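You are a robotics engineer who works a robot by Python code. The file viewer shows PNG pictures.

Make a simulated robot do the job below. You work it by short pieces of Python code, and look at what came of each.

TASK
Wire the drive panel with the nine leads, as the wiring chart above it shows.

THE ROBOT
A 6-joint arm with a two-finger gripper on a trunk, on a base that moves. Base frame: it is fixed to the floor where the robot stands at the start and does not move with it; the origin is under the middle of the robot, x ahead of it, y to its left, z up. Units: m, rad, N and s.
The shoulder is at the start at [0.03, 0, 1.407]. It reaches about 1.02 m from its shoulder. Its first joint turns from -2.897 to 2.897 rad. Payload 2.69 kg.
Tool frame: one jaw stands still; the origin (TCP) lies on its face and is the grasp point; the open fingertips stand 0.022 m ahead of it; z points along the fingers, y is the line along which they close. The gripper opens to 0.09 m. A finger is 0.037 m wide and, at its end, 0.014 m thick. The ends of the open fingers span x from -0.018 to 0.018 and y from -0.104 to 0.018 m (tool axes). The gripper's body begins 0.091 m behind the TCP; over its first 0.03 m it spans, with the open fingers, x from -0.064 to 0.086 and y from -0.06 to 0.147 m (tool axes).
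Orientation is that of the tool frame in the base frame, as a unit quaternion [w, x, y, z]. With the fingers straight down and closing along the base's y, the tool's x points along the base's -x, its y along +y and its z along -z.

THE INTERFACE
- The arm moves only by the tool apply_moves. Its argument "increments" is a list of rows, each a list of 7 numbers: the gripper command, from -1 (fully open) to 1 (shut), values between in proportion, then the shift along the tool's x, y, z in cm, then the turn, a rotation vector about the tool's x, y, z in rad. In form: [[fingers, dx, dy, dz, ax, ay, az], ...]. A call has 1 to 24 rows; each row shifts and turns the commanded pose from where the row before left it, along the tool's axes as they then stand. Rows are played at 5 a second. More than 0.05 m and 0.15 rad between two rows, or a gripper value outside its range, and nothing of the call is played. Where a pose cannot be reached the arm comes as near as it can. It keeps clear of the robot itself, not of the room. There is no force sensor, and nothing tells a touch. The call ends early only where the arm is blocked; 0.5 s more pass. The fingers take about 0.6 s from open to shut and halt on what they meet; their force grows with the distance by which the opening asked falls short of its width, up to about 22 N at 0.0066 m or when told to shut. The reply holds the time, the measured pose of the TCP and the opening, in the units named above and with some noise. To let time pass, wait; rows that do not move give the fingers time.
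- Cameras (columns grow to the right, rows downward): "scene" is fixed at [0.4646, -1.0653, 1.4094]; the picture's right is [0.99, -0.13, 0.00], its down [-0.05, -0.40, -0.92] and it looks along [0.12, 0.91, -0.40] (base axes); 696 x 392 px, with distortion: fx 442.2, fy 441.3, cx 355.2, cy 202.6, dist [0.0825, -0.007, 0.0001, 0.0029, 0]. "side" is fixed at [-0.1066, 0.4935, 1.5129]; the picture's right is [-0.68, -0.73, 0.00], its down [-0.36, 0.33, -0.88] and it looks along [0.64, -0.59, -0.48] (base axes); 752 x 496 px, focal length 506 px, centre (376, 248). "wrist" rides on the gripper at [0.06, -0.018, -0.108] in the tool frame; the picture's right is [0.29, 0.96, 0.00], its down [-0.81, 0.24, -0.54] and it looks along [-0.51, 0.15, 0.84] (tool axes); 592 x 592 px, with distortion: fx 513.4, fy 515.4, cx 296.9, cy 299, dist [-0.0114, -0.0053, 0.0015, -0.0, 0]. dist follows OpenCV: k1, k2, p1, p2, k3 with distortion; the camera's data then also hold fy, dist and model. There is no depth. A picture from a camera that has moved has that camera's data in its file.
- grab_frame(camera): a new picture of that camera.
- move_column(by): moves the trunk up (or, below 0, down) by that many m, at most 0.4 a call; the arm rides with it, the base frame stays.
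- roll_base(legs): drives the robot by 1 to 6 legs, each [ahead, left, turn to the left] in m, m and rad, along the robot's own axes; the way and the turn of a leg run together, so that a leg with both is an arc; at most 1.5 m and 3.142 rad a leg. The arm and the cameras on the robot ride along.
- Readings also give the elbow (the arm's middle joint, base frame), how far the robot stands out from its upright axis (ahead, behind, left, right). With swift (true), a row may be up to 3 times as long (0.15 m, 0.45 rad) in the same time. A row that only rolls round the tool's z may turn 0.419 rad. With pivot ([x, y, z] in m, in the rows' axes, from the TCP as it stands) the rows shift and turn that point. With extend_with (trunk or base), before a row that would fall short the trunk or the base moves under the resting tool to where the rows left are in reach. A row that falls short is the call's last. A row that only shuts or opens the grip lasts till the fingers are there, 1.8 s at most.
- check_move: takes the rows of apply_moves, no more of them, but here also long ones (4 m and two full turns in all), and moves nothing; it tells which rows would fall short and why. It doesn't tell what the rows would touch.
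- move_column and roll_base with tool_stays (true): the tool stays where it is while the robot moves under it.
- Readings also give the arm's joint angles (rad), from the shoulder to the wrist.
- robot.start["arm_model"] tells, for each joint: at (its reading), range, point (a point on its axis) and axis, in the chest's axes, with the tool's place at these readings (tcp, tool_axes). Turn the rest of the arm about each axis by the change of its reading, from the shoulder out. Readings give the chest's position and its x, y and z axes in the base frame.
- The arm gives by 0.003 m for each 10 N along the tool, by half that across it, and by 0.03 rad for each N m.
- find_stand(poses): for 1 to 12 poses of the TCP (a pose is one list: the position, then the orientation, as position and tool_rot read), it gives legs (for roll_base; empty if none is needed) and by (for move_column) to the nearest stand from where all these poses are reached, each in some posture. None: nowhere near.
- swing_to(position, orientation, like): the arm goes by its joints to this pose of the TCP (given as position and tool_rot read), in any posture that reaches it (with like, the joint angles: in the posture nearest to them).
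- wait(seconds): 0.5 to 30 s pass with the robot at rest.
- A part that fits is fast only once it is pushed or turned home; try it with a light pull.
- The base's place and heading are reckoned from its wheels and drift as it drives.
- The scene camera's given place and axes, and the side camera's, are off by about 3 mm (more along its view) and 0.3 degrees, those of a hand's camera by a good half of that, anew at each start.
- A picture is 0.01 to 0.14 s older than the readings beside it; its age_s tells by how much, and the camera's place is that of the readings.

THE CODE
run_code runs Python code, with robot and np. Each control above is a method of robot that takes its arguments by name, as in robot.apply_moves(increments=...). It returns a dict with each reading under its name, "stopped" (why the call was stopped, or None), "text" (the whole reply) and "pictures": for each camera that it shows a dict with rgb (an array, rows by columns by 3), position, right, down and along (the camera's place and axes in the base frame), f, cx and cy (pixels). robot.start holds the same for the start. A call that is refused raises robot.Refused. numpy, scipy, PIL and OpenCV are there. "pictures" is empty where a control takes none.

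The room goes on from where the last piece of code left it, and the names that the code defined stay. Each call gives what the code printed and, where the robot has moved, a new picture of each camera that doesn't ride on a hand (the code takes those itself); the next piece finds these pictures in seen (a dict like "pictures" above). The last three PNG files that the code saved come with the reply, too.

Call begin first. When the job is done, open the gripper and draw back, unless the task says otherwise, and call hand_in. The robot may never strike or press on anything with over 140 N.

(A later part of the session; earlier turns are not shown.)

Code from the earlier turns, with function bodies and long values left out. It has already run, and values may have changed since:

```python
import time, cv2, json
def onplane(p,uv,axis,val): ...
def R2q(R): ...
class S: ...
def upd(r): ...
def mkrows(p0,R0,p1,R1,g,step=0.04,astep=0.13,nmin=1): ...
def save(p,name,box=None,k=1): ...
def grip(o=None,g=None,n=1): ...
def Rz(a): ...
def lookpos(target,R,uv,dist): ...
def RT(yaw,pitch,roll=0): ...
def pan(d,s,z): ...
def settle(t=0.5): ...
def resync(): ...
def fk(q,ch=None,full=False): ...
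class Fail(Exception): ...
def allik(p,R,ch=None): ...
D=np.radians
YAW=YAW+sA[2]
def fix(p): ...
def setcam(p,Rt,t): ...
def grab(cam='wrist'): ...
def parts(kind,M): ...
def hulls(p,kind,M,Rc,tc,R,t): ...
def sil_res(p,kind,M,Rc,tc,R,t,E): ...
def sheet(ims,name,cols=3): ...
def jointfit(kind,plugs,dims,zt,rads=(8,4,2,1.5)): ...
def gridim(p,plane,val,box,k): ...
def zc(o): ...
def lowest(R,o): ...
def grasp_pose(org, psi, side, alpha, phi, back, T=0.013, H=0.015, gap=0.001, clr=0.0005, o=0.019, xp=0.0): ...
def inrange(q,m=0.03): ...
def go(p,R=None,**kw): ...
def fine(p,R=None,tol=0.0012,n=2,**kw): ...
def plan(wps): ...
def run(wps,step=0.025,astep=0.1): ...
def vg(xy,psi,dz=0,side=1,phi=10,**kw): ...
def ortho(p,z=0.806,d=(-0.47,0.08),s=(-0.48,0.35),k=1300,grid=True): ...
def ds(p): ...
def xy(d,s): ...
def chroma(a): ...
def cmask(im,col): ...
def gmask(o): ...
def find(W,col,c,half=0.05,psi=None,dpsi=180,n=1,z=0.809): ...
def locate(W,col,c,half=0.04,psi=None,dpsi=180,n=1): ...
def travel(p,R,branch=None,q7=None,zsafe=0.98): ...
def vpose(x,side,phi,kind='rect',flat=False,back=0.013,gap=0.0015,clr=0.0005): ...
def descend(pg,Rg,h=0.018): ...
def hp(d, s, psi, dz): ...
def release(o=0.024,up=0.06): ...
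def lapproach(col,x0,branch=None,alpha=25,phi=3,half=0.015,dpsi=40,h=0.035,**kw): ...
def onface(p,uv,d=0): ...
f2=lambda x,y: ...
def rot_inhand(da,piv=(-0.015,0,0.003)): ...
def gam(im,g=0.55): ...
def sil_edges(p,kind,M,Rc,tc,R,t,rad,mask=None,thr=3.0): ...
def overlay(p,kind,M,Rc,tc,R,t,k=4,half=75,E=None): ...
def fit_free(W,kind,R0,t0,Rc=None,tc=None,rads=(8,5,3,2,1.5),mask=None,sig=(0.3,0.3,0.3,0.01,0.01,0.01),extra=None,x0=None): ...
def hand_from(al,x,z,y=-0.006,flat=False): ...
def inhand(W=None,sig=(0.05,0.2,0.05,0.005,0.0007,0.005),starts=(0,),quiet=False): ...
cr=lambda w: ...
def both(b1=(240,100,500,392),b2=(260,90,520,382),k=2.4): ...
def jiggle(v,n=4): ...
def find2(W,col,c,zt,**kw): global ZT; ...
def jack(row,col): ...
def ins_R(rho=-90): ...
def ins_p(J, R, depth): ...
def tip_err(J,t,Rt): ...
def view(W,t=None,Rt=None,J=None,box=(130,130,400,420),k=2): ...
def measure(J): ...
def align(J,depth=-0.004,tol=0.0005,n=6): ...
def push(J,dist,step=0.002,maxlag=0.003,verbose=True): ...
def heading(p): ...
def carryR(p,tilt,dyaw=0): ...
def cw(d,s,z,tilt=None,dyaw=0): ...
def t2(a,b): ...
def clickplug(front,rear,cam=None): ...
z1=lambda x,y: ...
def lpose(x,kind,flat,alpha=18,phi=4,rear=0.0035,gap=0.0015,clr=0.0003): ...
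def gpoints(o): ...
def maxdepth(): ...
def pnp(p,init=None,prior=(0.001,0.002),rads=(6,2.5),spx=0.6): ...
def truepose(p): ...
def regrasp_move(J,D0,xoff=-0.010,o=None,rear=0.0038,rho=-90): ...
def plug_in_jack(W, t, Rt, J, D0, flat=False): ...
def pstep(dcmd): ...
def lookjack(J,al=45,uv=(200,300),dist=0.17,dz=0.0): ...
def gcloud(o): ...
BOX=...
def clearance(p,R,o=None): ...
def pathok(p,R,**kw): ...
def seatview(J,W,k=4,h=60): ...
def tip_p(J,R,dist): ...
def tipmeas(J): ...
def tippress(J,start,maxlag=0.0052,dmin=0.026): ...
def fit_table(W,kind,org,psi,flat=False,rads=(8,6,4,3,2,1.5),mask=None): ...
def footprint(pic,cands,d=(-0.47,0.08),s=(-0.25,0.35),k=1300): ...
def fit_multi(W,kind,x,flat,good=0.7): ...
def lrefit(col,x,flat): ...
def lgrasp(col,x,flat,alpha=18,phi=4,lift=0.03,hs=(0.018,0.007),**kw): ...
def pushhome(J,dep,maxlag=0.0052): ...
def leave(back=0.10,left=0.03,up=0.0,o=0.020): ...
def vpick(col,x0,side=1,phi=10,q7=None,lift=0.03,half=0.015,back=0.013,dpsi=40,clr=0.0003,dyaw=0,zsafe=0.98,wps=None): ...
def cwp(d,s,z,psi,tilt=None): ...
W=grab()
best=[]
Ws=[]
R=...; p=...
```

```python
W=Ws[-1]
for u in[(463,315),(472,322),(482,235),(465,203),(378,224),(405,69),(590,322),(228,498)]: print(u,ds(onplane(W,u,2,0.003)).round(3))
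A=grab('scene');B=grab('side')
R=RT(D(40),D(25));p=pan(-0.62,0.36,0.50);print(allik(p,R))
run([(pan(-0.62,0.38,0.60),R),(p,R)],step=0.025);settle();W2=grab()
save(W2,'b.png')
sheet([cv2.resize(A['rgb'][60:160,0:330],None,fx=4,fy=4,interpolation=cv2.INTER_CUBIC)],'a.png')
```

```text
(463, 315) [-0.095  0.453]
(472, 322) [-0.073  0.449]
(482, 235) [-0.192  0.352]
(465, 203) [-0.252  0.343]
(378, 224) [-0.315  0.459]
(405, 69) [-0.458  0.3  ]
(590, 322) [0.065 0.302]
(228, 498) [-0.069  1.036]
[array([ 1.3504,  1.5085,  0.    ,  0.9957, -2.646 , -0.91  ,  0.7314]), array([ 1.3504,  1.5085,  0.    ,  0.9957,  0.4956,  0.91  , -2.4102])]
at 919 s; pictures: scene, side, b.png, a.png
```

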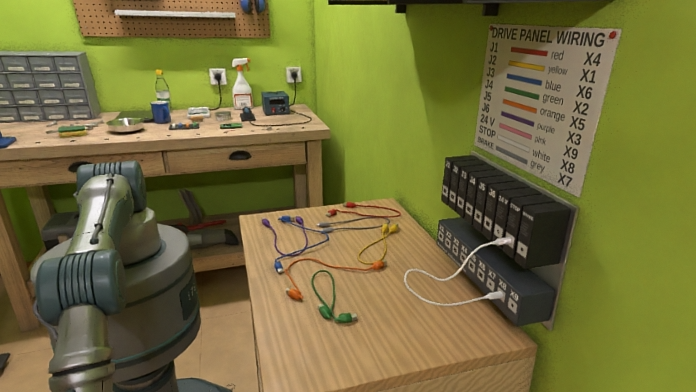

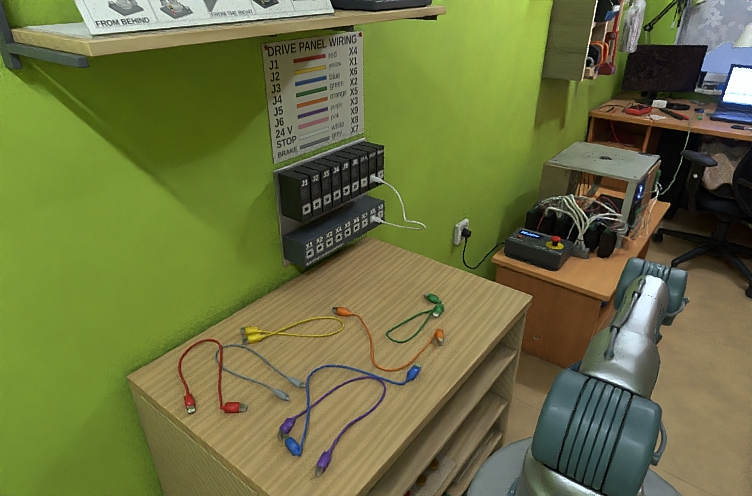

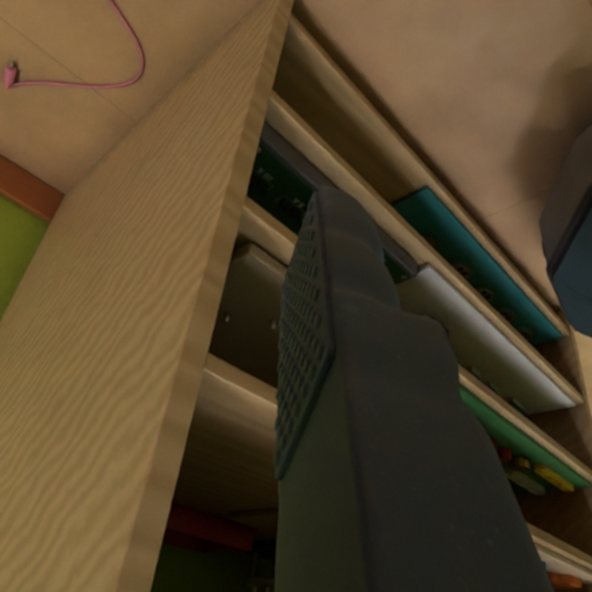

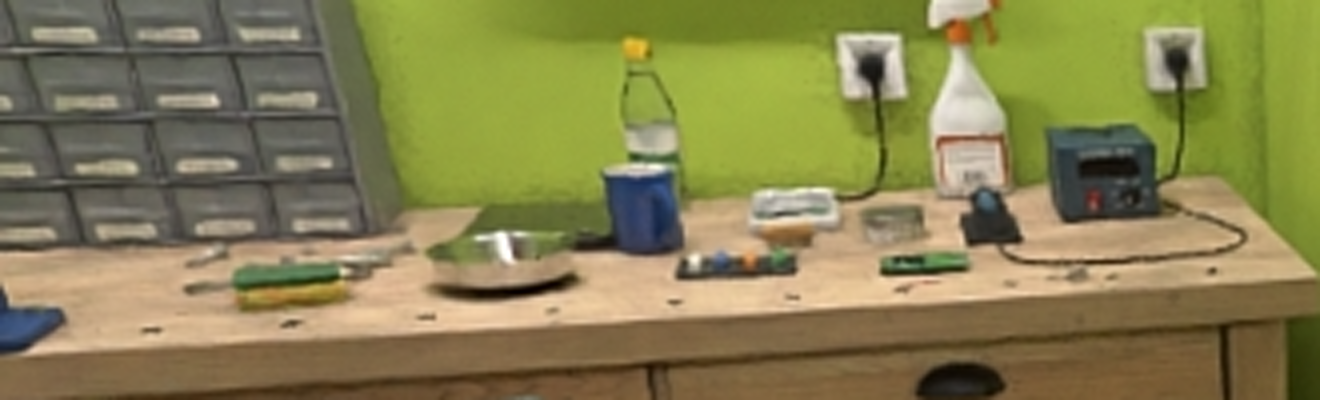

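```python
BOX['table']=([-0.47,-0.47,0],[0.065,0.302,0.8])
ims=[]
for (d_,s_,z_,yaw,pit) in[(-0.58,0.30,0.66,50,45),(-0.58,0.30,0.48,50,40),(-0.58,0.30,0.32,50,20)]:
    R=RT(D(yaw),D(pit),0)@Rz(D(0));p=pan(d_,s_,z_)
    print([q.round(2) for q in allik(p,R)])
    try:
        run([(p,R)],step=0.025);settle();ims.append(gam(grab()['rgb'],0.55)[::-1,::-1].copy())
    except Fail as ex: print(ex)
sheet(ims,'a.png')
```

```text
[array([ 1.35,  1.25,  0.  ,  1.23, -2.51, -1.27,  0.54]), array([ 1.35,  1.25,  0.  ,  1.23,  0.63,  1.27, -2.6 ])]
[array([ 1.33,  1.63,  0.  ,  0.9 , -2.54, -1.15,  0.53]), array([ 1.33,  1.63,  0.  ,  0.9 ,  0.6 ,  1.15, -2.61])]
[array([ 1.24,  1.93,  0.  ,  0.61, -2.73, -0.83,  0.72]), array([ 1.24,  1.93,  0.  ,  0.61,  0.41,  0.83, -2.42])]
at 927 s; pictures: scene, side, a.png
```

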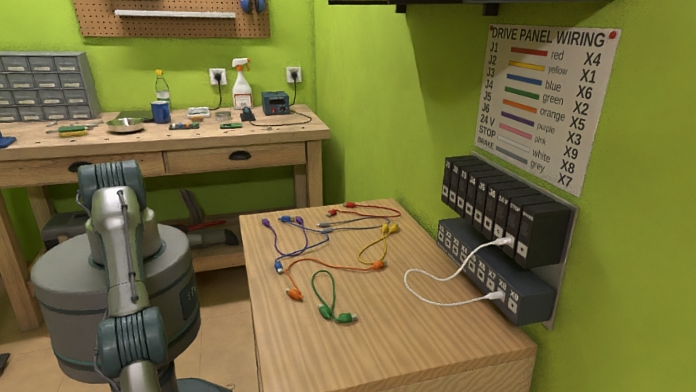

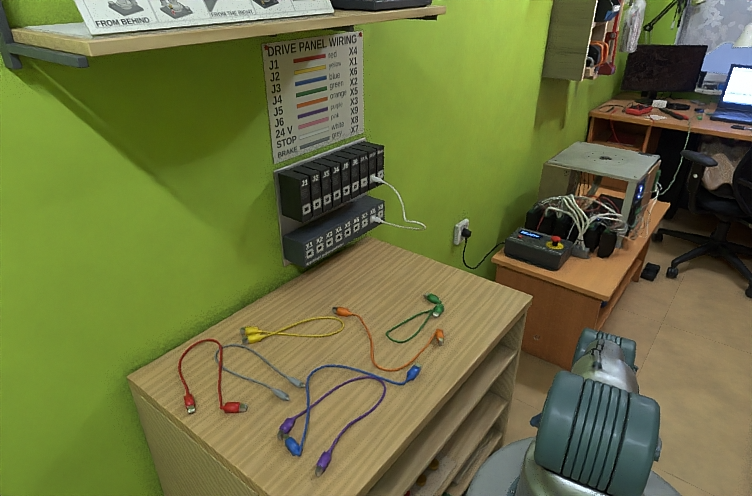

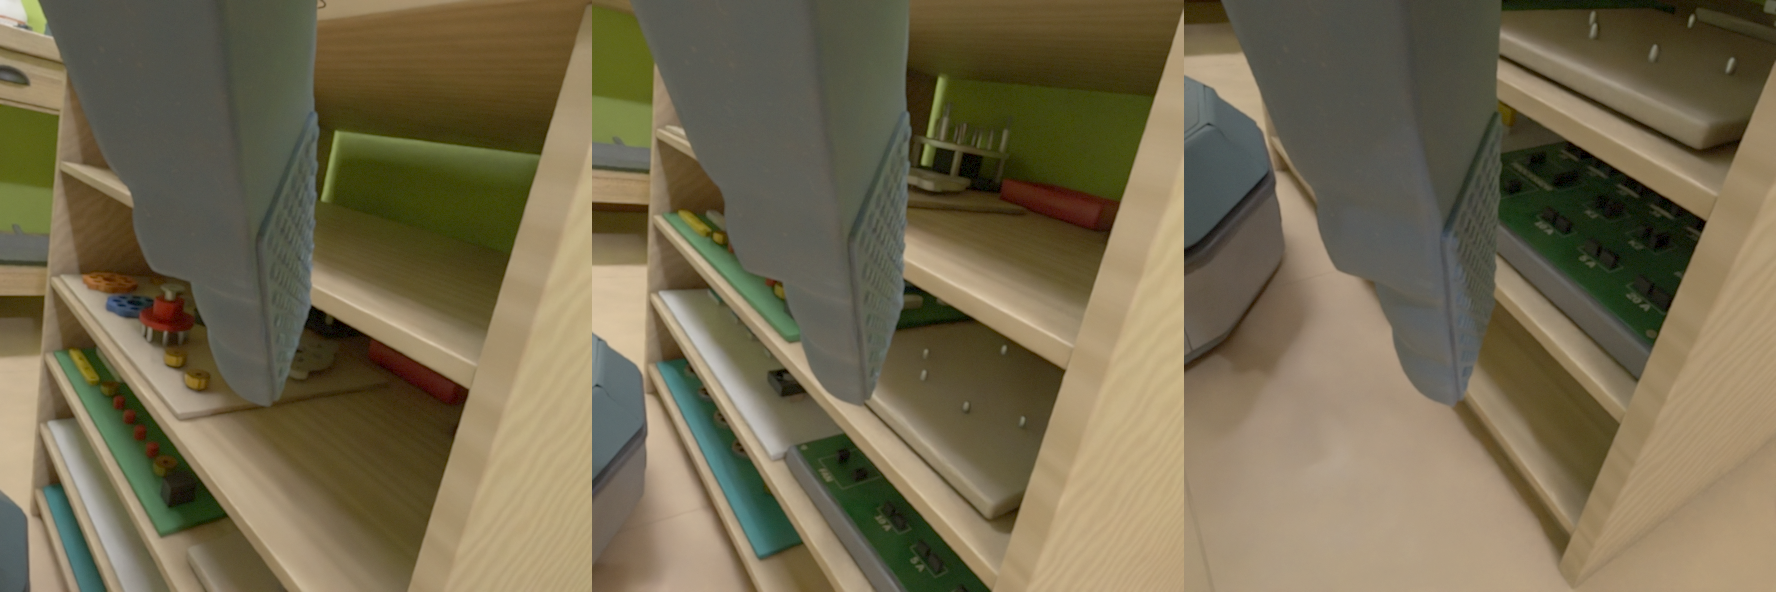

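```python
R=RT(D(-90),0);p=np.array([0.0,-0.45,0.32]);print([q.round(2) for q in allik(p,R)])
run([(np.array([0.12,-0.50,0.36]),RT(D(-20),0)),(p,R)],step=0.03);settle()
r=upd(robot.move_column(by=-0.077));print(r['text']);resync()
for rr in(0.36,0.39,0.42):
    d=np.array([0,-rr,0.0])-S.cp;rows=mkrows(S.cp,S.cR,np.array([0,-rr,0.2]),R,S.g,0.2,1)+mkrows(np.array([0,-rr,0.2]),R,np.array([0,-rr,0.02]),R,S.g,0.01,1)
    print(rr,len(rows),robot.check_move(increments=rows)['text'])
```

```text
[]
clock: 935.1
position: [-0.0014, -0.4562, 0.2489]
tool_rot: [0.001, 0.704, 0.711, -0.003]
opening: 0.0803
joint angles: [1.637, 1.649, 0.0, 1.457, -0.106, 0.026, 0.031]
elbow: [0.0051, -0.4002, 0.8631]
trunk travel left (down, up): [0.0, 0.54]
robot x, y, heading: [-0.0004, -0.0013, -0.002]
stands out: [0.27, 0.27, 0.27, 0.541]
chest position: [-0.0003, -0.0031, 0.9315]
chest axes: [[1.0, 0.0, -0.0002], [0.0, 1.0, 0.0031], [0.0002, -0.0031, 1.0]]
0.36 19 would fall short: row 13, 14, 15, 16, 17, 18, 19 (row 13: joint 2 at its end (1 is at the shoulder); short by 0.01 m and 0.0 rad; no clear posture reaches the last pose from here; with extend_with the robot looks for a place from which the rows are in reach)
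0.39 19 would fall short: row 13, 14, 15, 16, 17, 18, 19 (row 13: joint 2 at its end (1 is at the shoulder); short by 0.012 m and 0.0 rad; no clear posture reaches the last pose from here; with extend_with the robot looks for a place from which the rows are in reach)
0.42 19 would fall short: row 12, 13, 14, 15, 16, 17, 18, 19 (row 12: joint 2 at its end (1 is at the shoulder); short by 0.008 m and 0.0 rad; no clear posture reaches the last pose from here; with extend_with the robot looks for a place from which the rows are in reach)
at 936 s; pictures: scene, side
```

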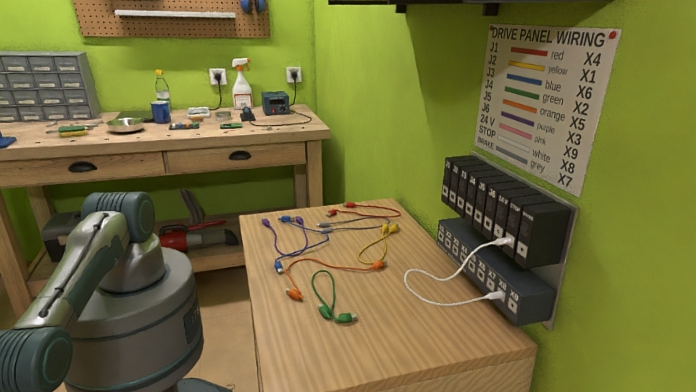

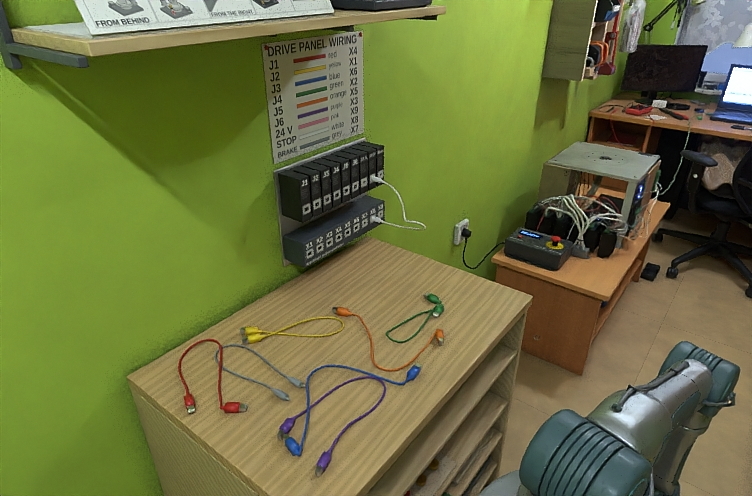

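```python
upd(robot.move_column(by=0.077));resync()
run([(np.array([0.0,-0.52,0.60]),RT(D(-90),0)),(np.array([0.05,-0.58,0.98]),RT(D(-80),0))],step=0.04)
R=RT(YAW,0);p=lookpos(pan(-0.07,-0.20,0.805),R,(200,150),0.27)
run([(np.array([0.38,-0.42,1.0]),RT(D(-45),0)),(np.array([0.53,-0.1,1.0]),RT(D(-10),0)),(p,R)],step=0.04);settle()
W=grab();L=locate(W,'yellow',xy(-0.07,-0.22),0.06,D(100),50,2)
sheet([W['rgb'],ortho(W,0.806,(-0.2,0.04),(-0.32,0.0),2000)],'a.png')
```

```text
yellow score 1.07 ds [-0.05   -0.2486] psi 66.3 up [(66, 0.81), (51, 0.62)]
yellow score 1.07 ds [-0.023  -0.2339] psi 47.6 up [(58, 0.66), (55, 0.6)]
at 950 s; pictures: scene, side, a.png
```

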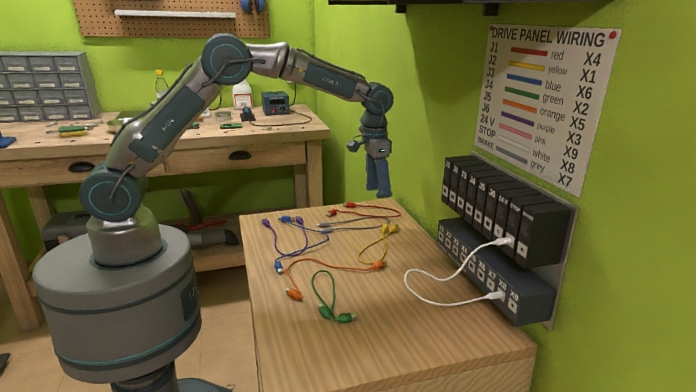

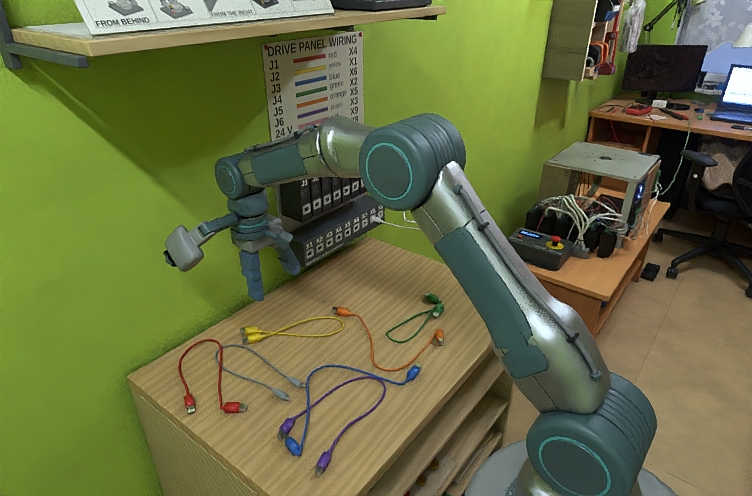

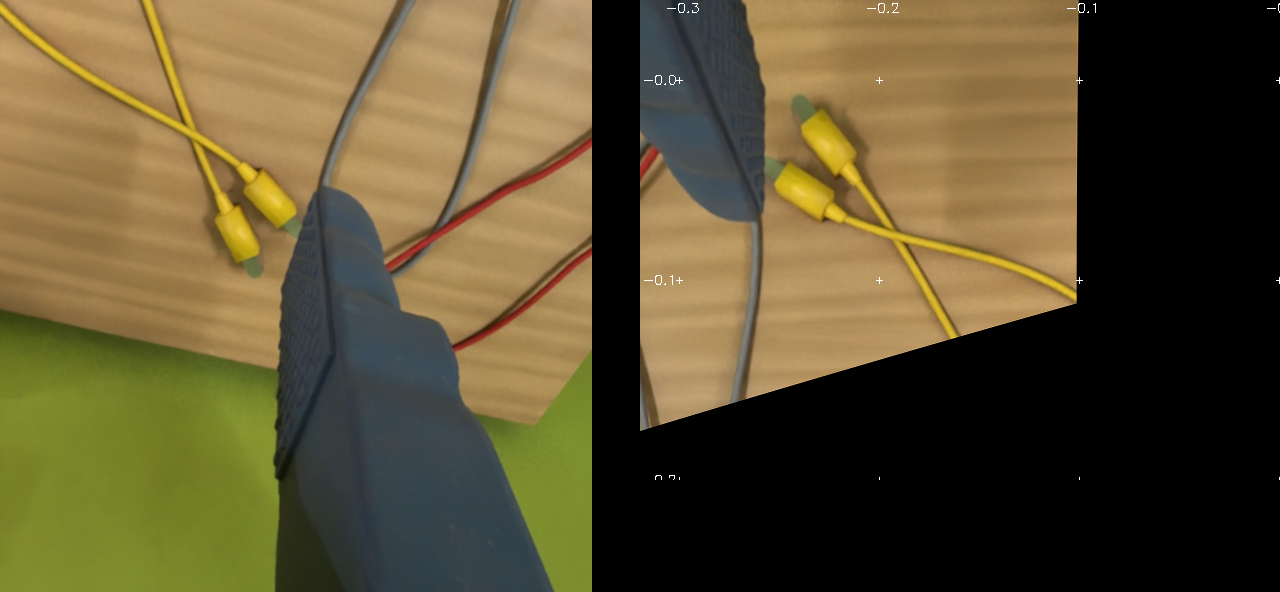

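```python
u=lambda a:np.array([np.cos(a),np.sin(a)])
def pairpose(xs,side=-1,phi=7,o=0.05,gap=0.002):
    ps=np.mean([x[2] for x in xs]);a=u(ps);n=np.array([-a[1],a[0]])
    C=np.array([x[:2]-0.013*u(x[2]) for x in xs]);pts=np.array([x[:2]-u(x[2])*l+u(x[2]+np.pi/2)*w for x in xs for l in(0,0.026) for w in(-0.0065,0.0065)])
    lo,hi=(pts@n).min(),(pts@n).max();org=a*((C@a).mean()+0.013)+n*(lo+hi)/2
    print('width %.1f'%((hi-lo)*1000),'stagger %.1f'%(np.diff(C@a)[0]*1000))
    return grasp_pose(org,ps,side,D(90),D(phi),0.013,T=hi-lo,H=0.015,gap=gap,clr=0.0005,o=o),np.r_[org,ps]
(pg,Rg),xm=pairpose([l[0] for l in L])
grip(0.056);run([(pg+[0,0,0.06],Rg)],step=0.03);settle();W=grab()
L=locate(W,'yellow',xy(-0.045,-0.23),0.03,D(57),30,2)
(pg,Rg),xm=pairpose([l[0] for l in L]);print(clearance(pg,Rg,0.05))
sheet([W['rgb']]+[l[2] for l in L],'a.png')
```

```text
width 42.7 stagger 7.4
yellow score 1.17 ds [-0.0234 -0.2343] psi 49.2 up [(112, 0.84), (57, 0.4)]
yellow score 1.16 ds [-0.0501 -0.2485] psi 66.8 up [(107, 0.81), (53, 0.38)]
width 42.2 stagger -6.9
(np.float64(0.0004999999999999449), 'table')
at 953 s; pictures: scene, side, a.png
```

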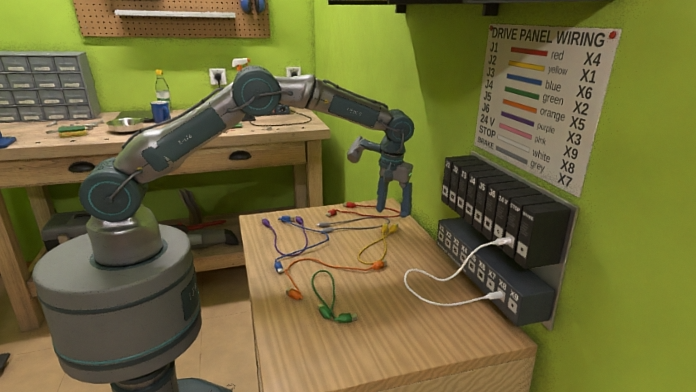

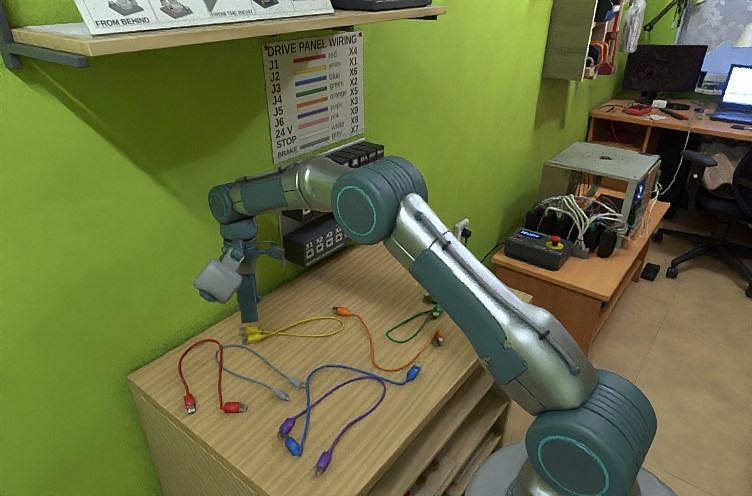

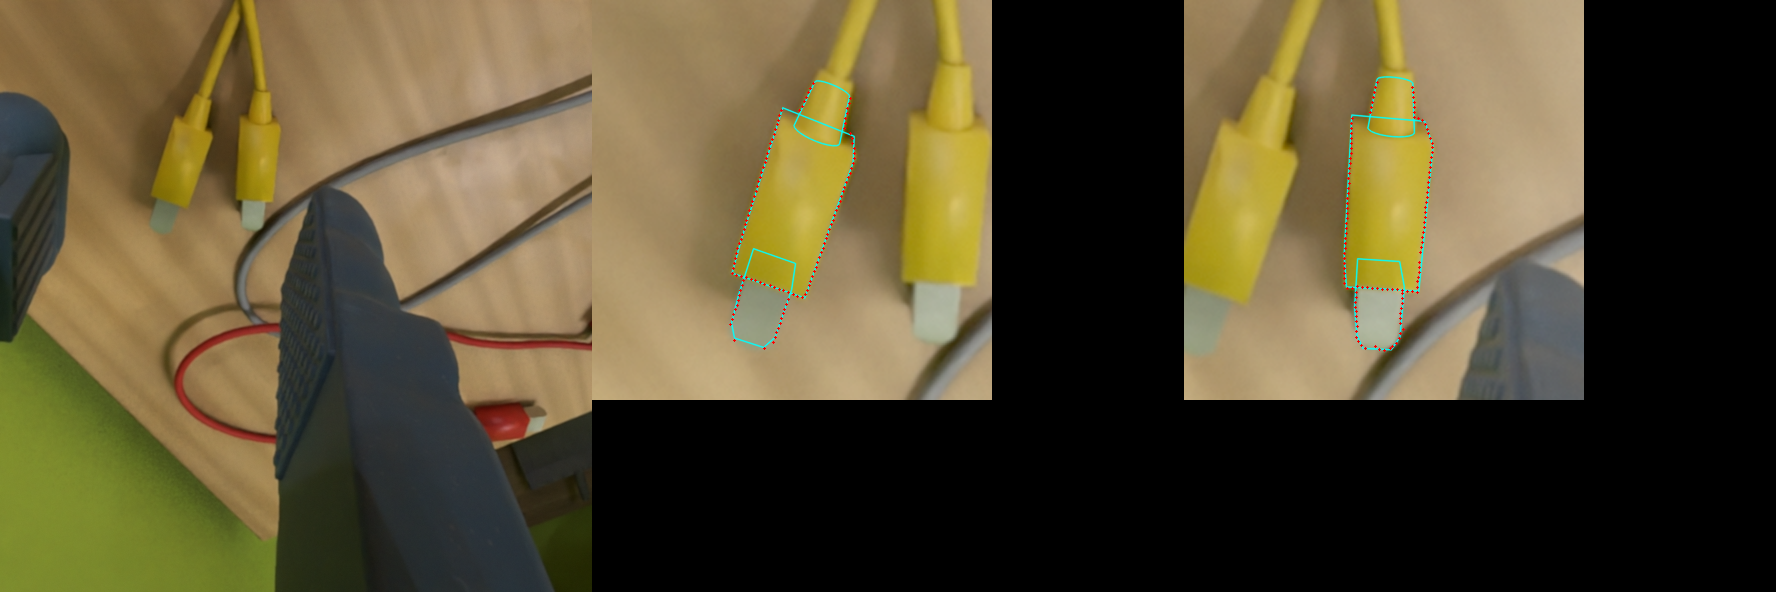

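```python
grip(0.050);print(descend(pg,Rg))
grip(0.038,n=2);grip(0.030,n=2);o=grip(g=1,n=3);print(o)
S.held=dict(col='yellow',x=xm,p=S.cp.copy(),R=S.cR.copy())
W1=grab();go(S.cp+[0,0,0.03],step=0.01);settle();W2=grab();print(S.last['opening'])
sheet([W1['rgb'],W2['rgb']],'a.png')
```

```text
[0.6 0.7 1.6]
0.0246
0.0246
at 970 s; pictures: scene, side, a.png
```

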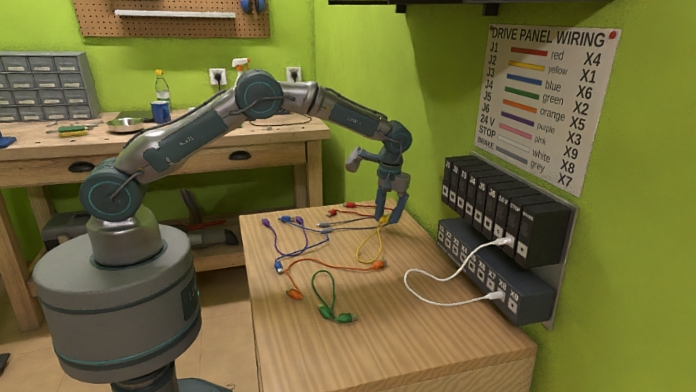

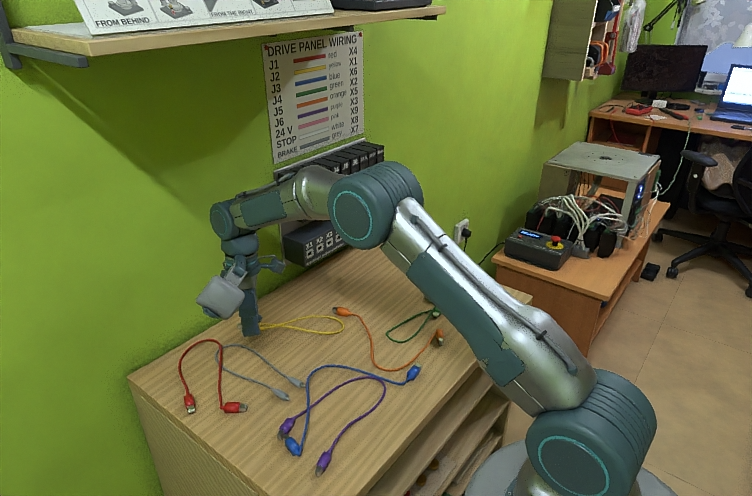

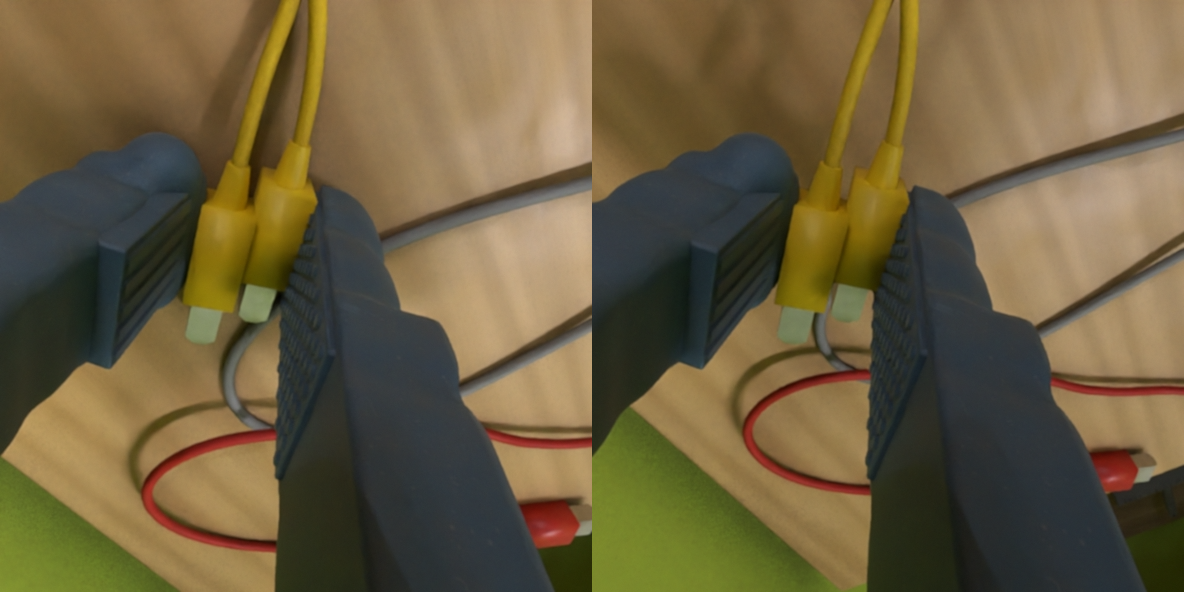

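```python
run([(S.cp+[0,0,0.12],S.cR),(pan(-0.13,-0.1,1.0),RT(YAW+D(20),0)),(pan(-0.14,0.08,1.0),RT(YAW,D(10)))],step=0.02,astep=0.08);settle(1.5)
def sideview(box=(260,130,480,350),k=3):
    A=grab('scene');S.A=A
    return cv2.resize(A['rgb'][box[1]:box[3],box[0]:box[2]],None,fx=k,fy=k,interpolation=cv2.INTER_CUBIC)
i1=sideview()
go(pan(-0.14,0.08,1.03),RT(YAW,D(55)),astep=0.08);settle(1.5);i2=sideview()
print(S.last['opening']);sheet([i1,i2],'a.png')
```

```text
0.0246
at 985 s; pictures: scene, side, a.png
```

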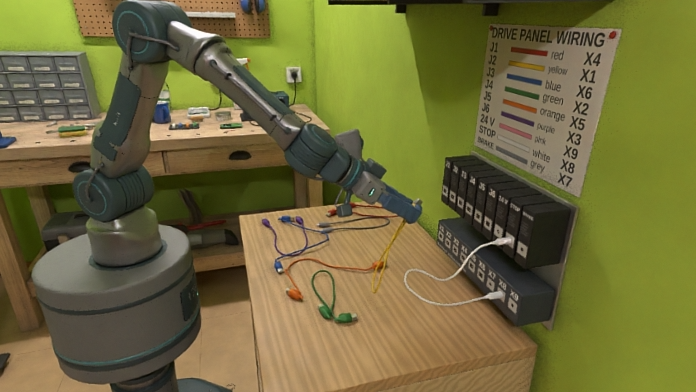

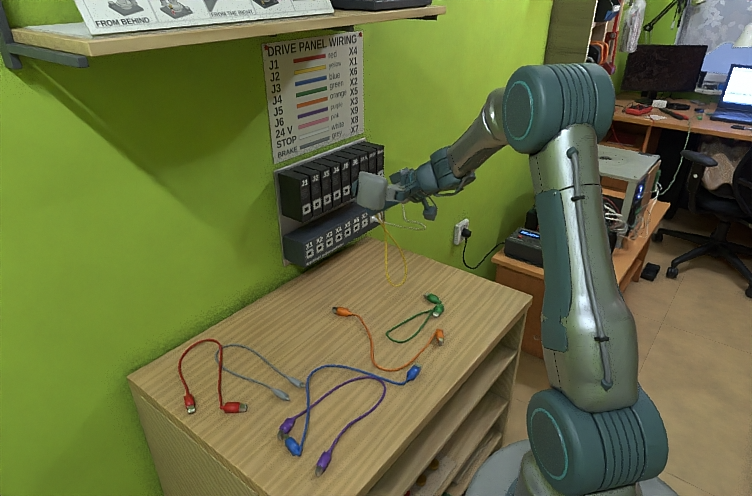

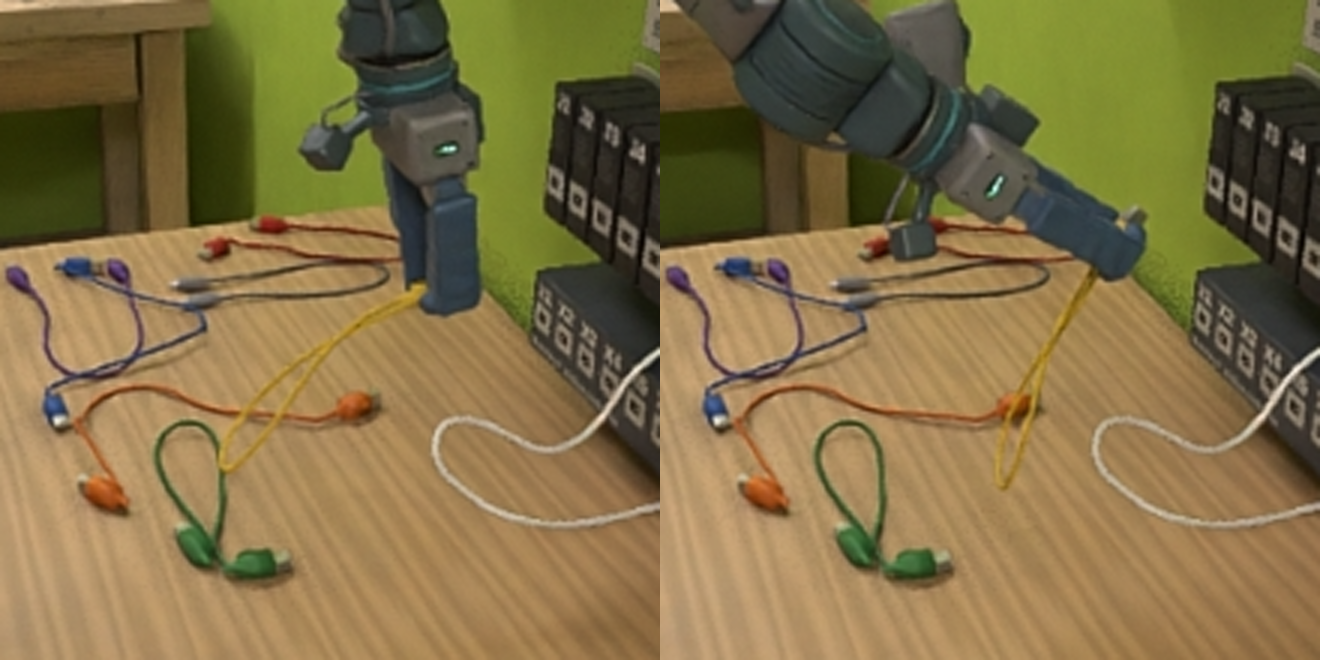

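```python
sH=0.06
def hk(d,z,pit): return pan(d,sH,z),RT(YAW,D(pit))
run([hk(-0.055,1.02,75),hk(-0.055,0.995,75),hk(-0.12,0.97,72),hk(-0.16,0.93,60)],step=0.01,astep=0.06);settle();box=(300,170,480,330);i1=sideview(box)
run([hk(-0.14,0.88,35)],step=0.01,astep=0.06);settle();i2=sideview(box)
run([hk(-0.11,0.845,10)],step=0.01,astep=0.06);settle();i3=sideview(box)
print(S.last['opening']);sheet([i1,i2,i3],'a.png')
```

```text
0.0246
at 1001 s; pictures: scene, side, a.png
```

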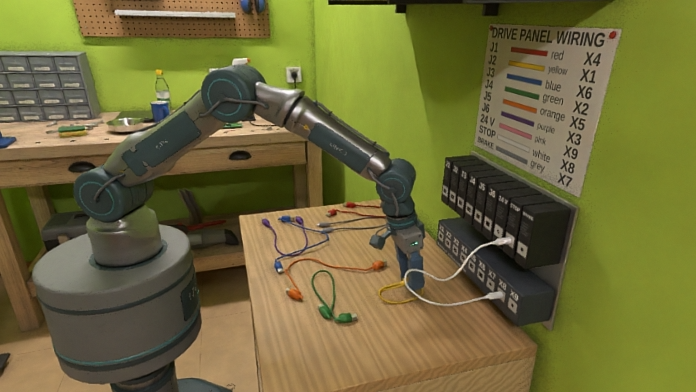

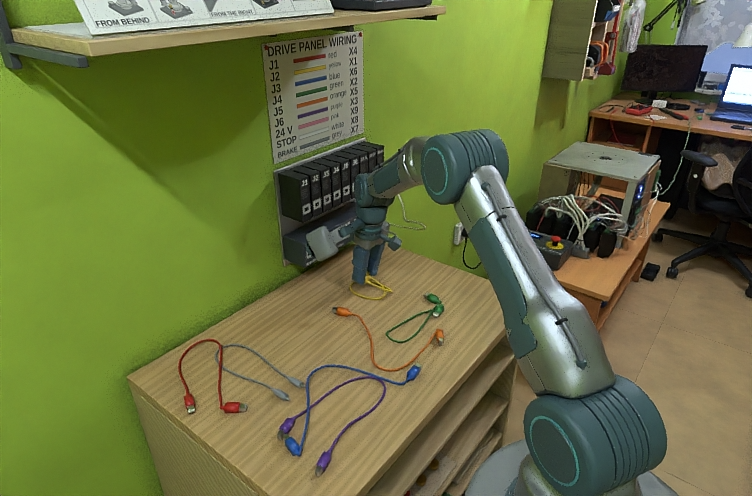

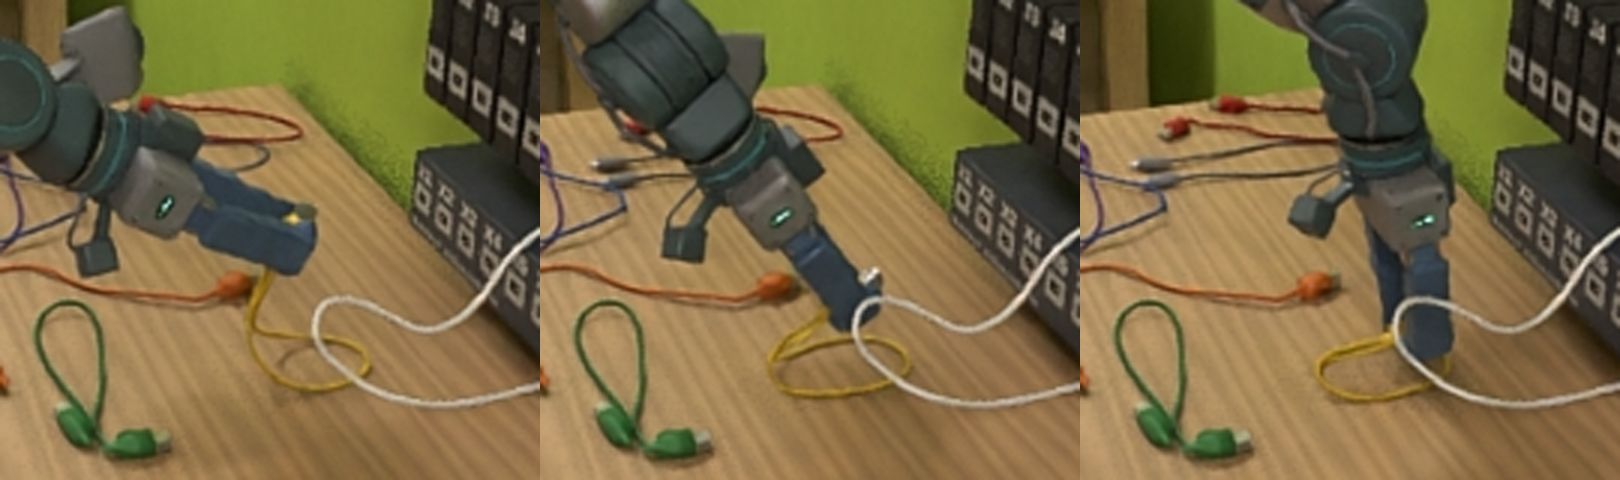

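```python
W1=grab()
run([hk(-0.12,0.89,10)],step=0.01,astep=0.06);settle();i1=sideview(box);W2=grab()
run([hk(-0.12,1.0,30)],step=0.01,astep=0.06);settle(1.5);i2=sideview(box);W3=grab()
sheet([i1,i2,W1['rgb'],W2['rgb'],W3['rgb']],'a.png')
```

```text
at 1011 s; pictures: scene, side, a.png
```

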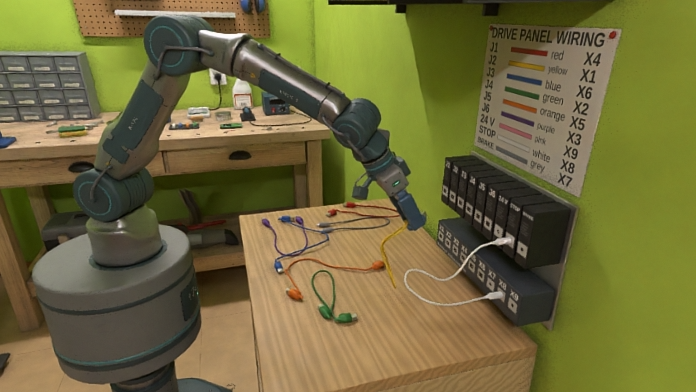

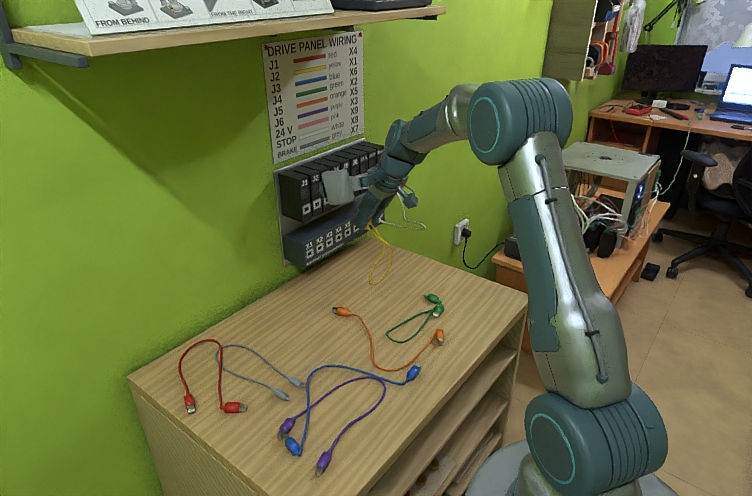

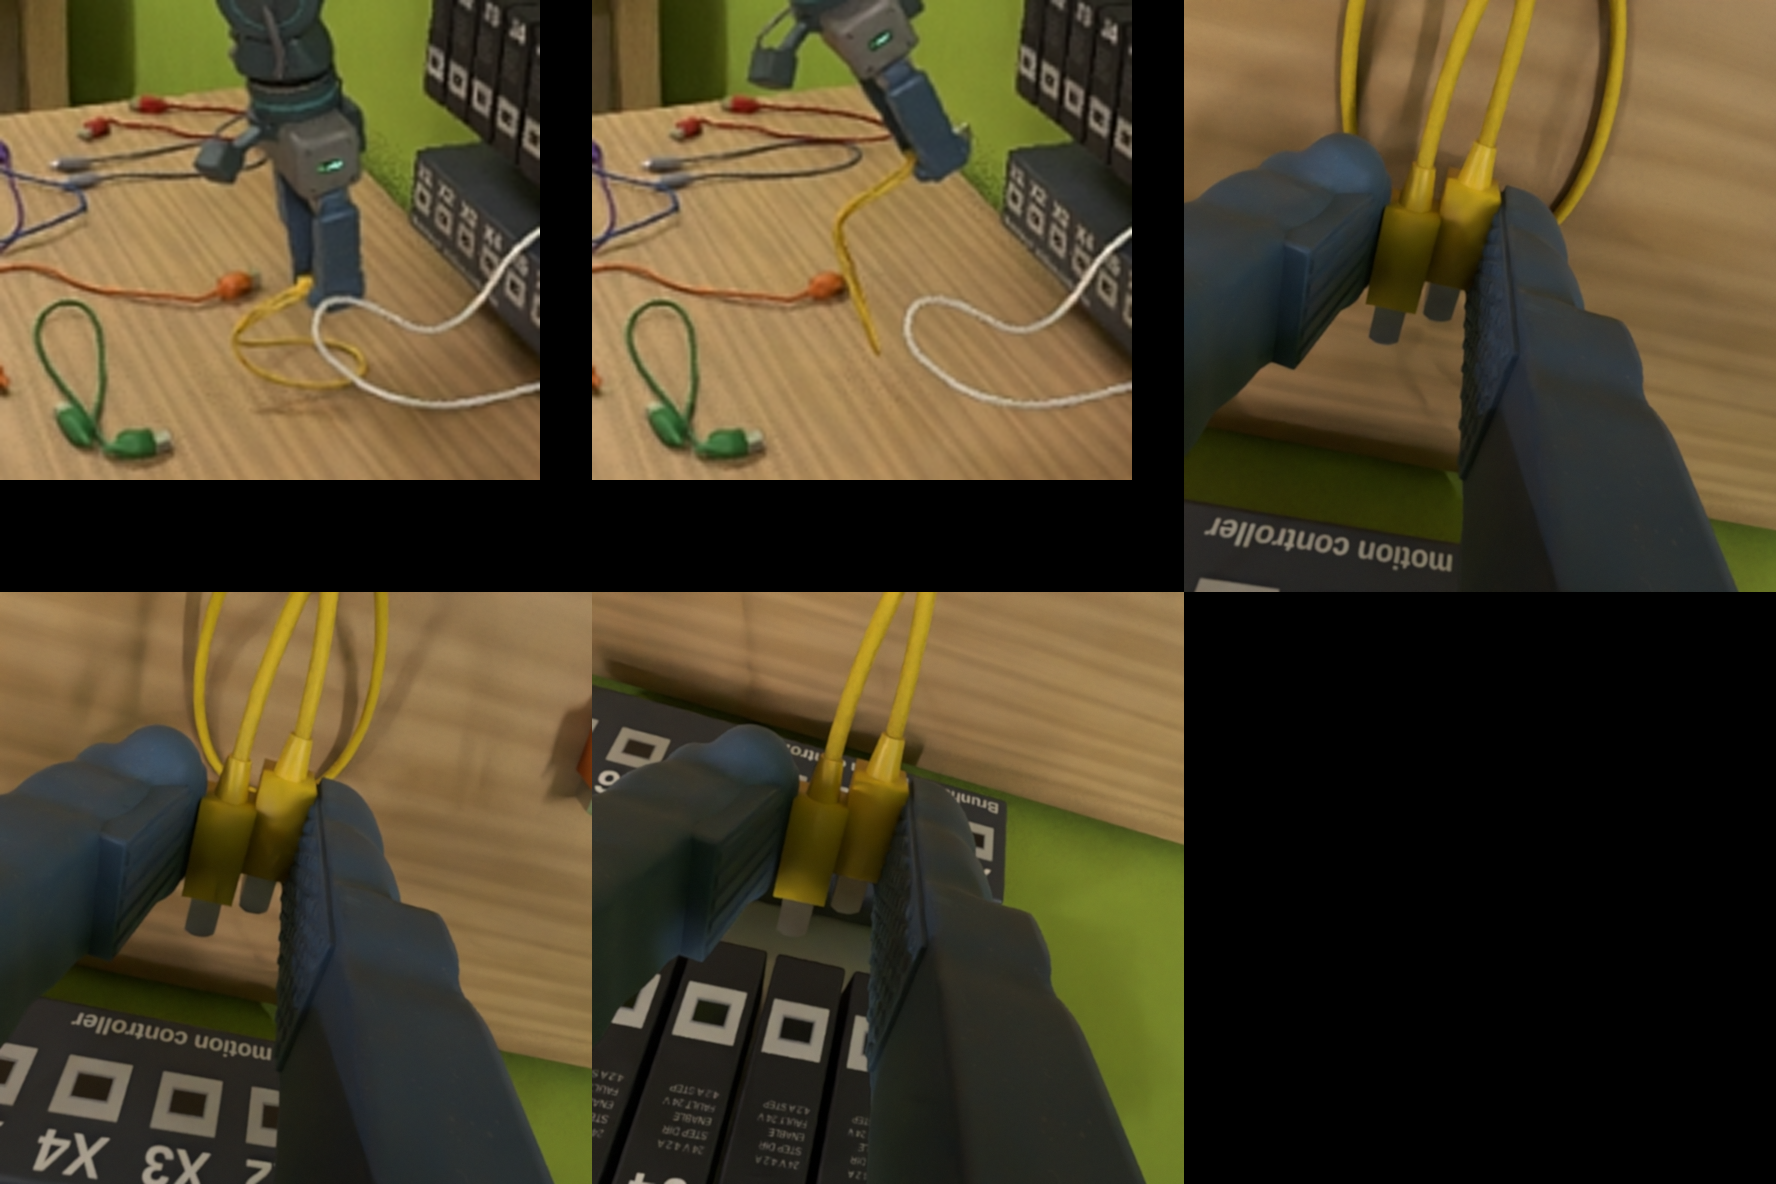

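```python
def hk2(d,s,z,pit=0,yaw=90): return pan(d,s,z),RT(YAW+D(yaw),D(pit))
print(plan([hk2(-0.16,0.06,1.0,40,45),hk2(-0.19,0.03,1.0,45)]))
run([hk2(-0.16,0.06,1.0,40,45),hk2(-0.19,0.03,1.0,45),hk2(-0.19,0.03,0.965,45),hk2(-0.19,0.05,0.92,25),hk2(-0.19,0.06,0.892,0)],step=0.012,astep=0.08);settle()
def sview(box=(320,240,460,370),k=4.5):
    B=grab('side');S.B=B
    return cv2.resize(B['rgb'][box[1]:box[3],box[0]:box[2]],None,fx=k,fy=k,interpolation=cv2.INTER_CUBIC)
sheet([grab()['rgb'],sview(),sideview((310,230,440,360),4.5)],'a.png')
```

```text
(True, array([ 0.5209,  0.8956,  0.    ,  0.9449,  0.6022,  1.8143, -2.2625]))
at 1022 s; pictures: scene, side, a.png
```

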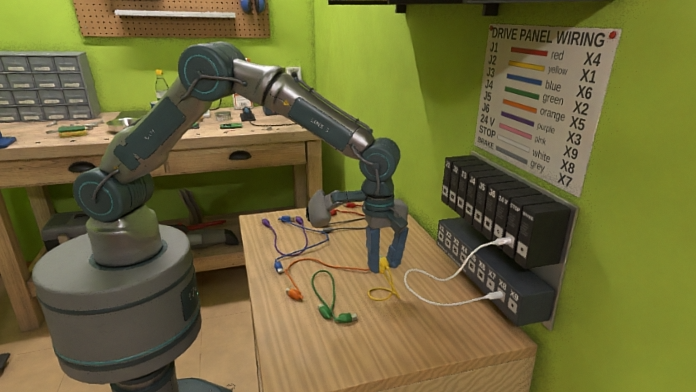

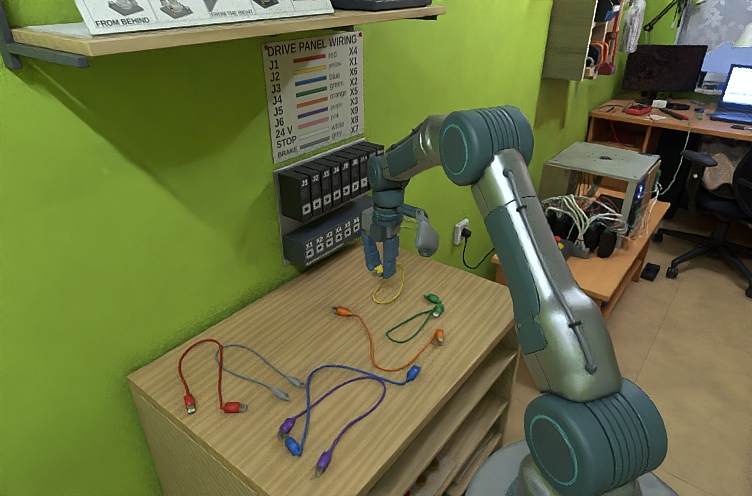

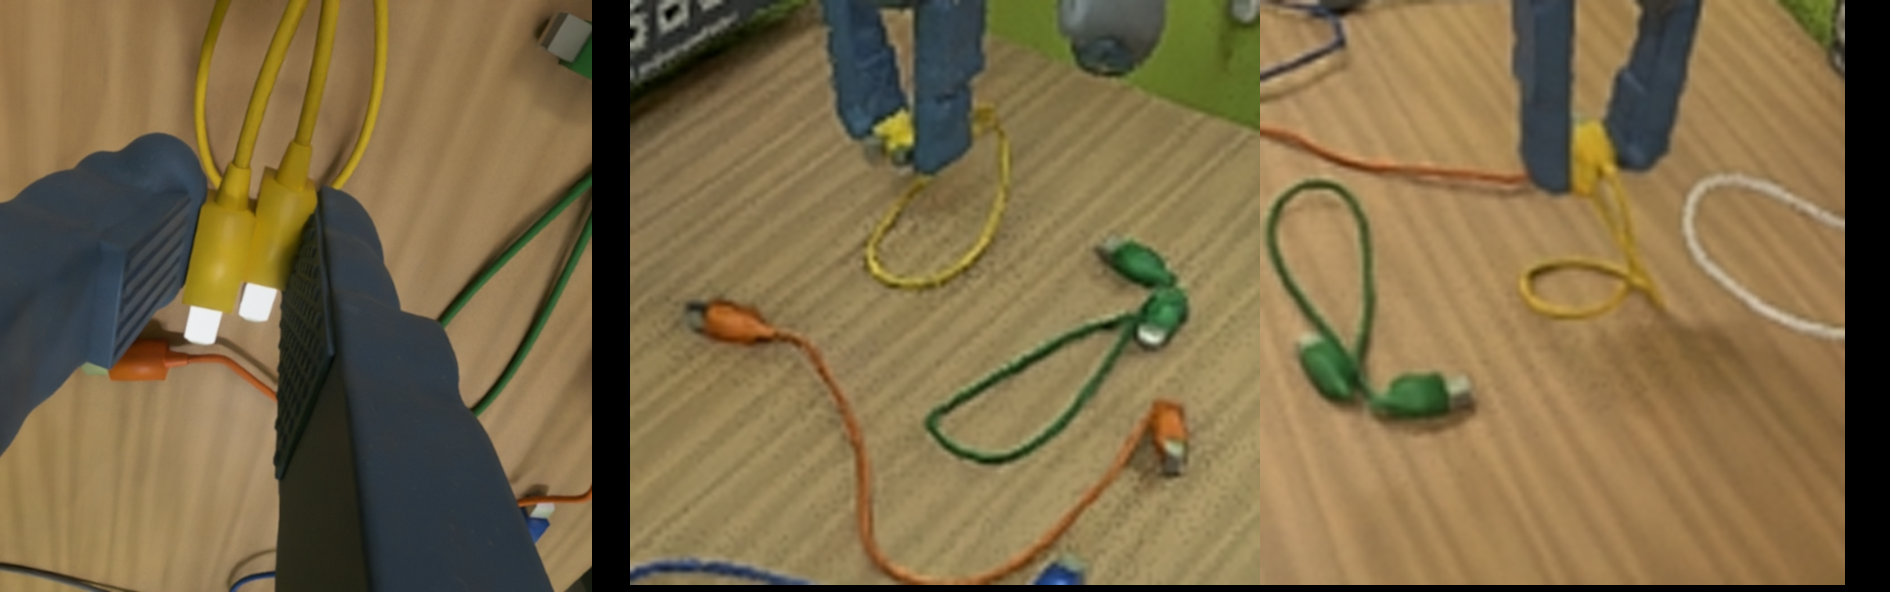

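```python
ims=[]
for s_ in(0.0,-0.04,-0.08):
    go(*hk2(-0.18,s_,0.892,0),step=0.006);settle();ims.append(sview((290,250,430,380),4))
sheet(ims+[grab()['rgb']],'a.png',cols=4)
```

```text
at 1035 s; pictures: scene, side
```

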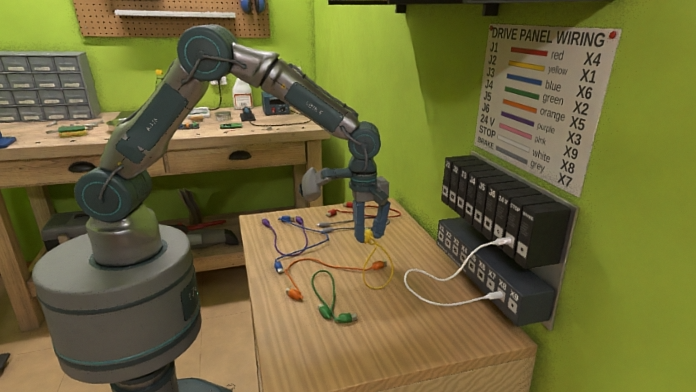

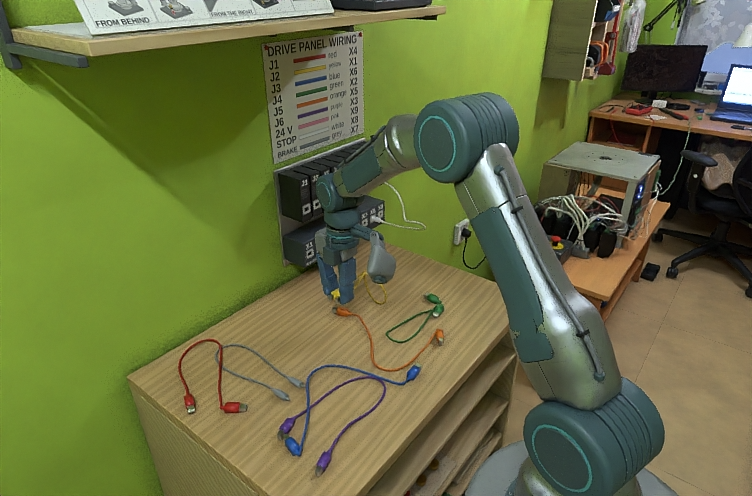

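```python
run([hk2(-0.18,-0.02,0.93,10),hk2(-0.16,0.05,1.0,20,45),hk2(-0.13,0.06,1.0,10,0)],step=0.015,astep=0.08);settle(1.0)
sheet([cv2.resize(i,None,fx=0.8,fy=0.8) for i in ims]+[sideview((320,170,460,320),3)],'a.png',cols=4)
```

```text
at 1045 s; pictures: scene, side, a.png
```

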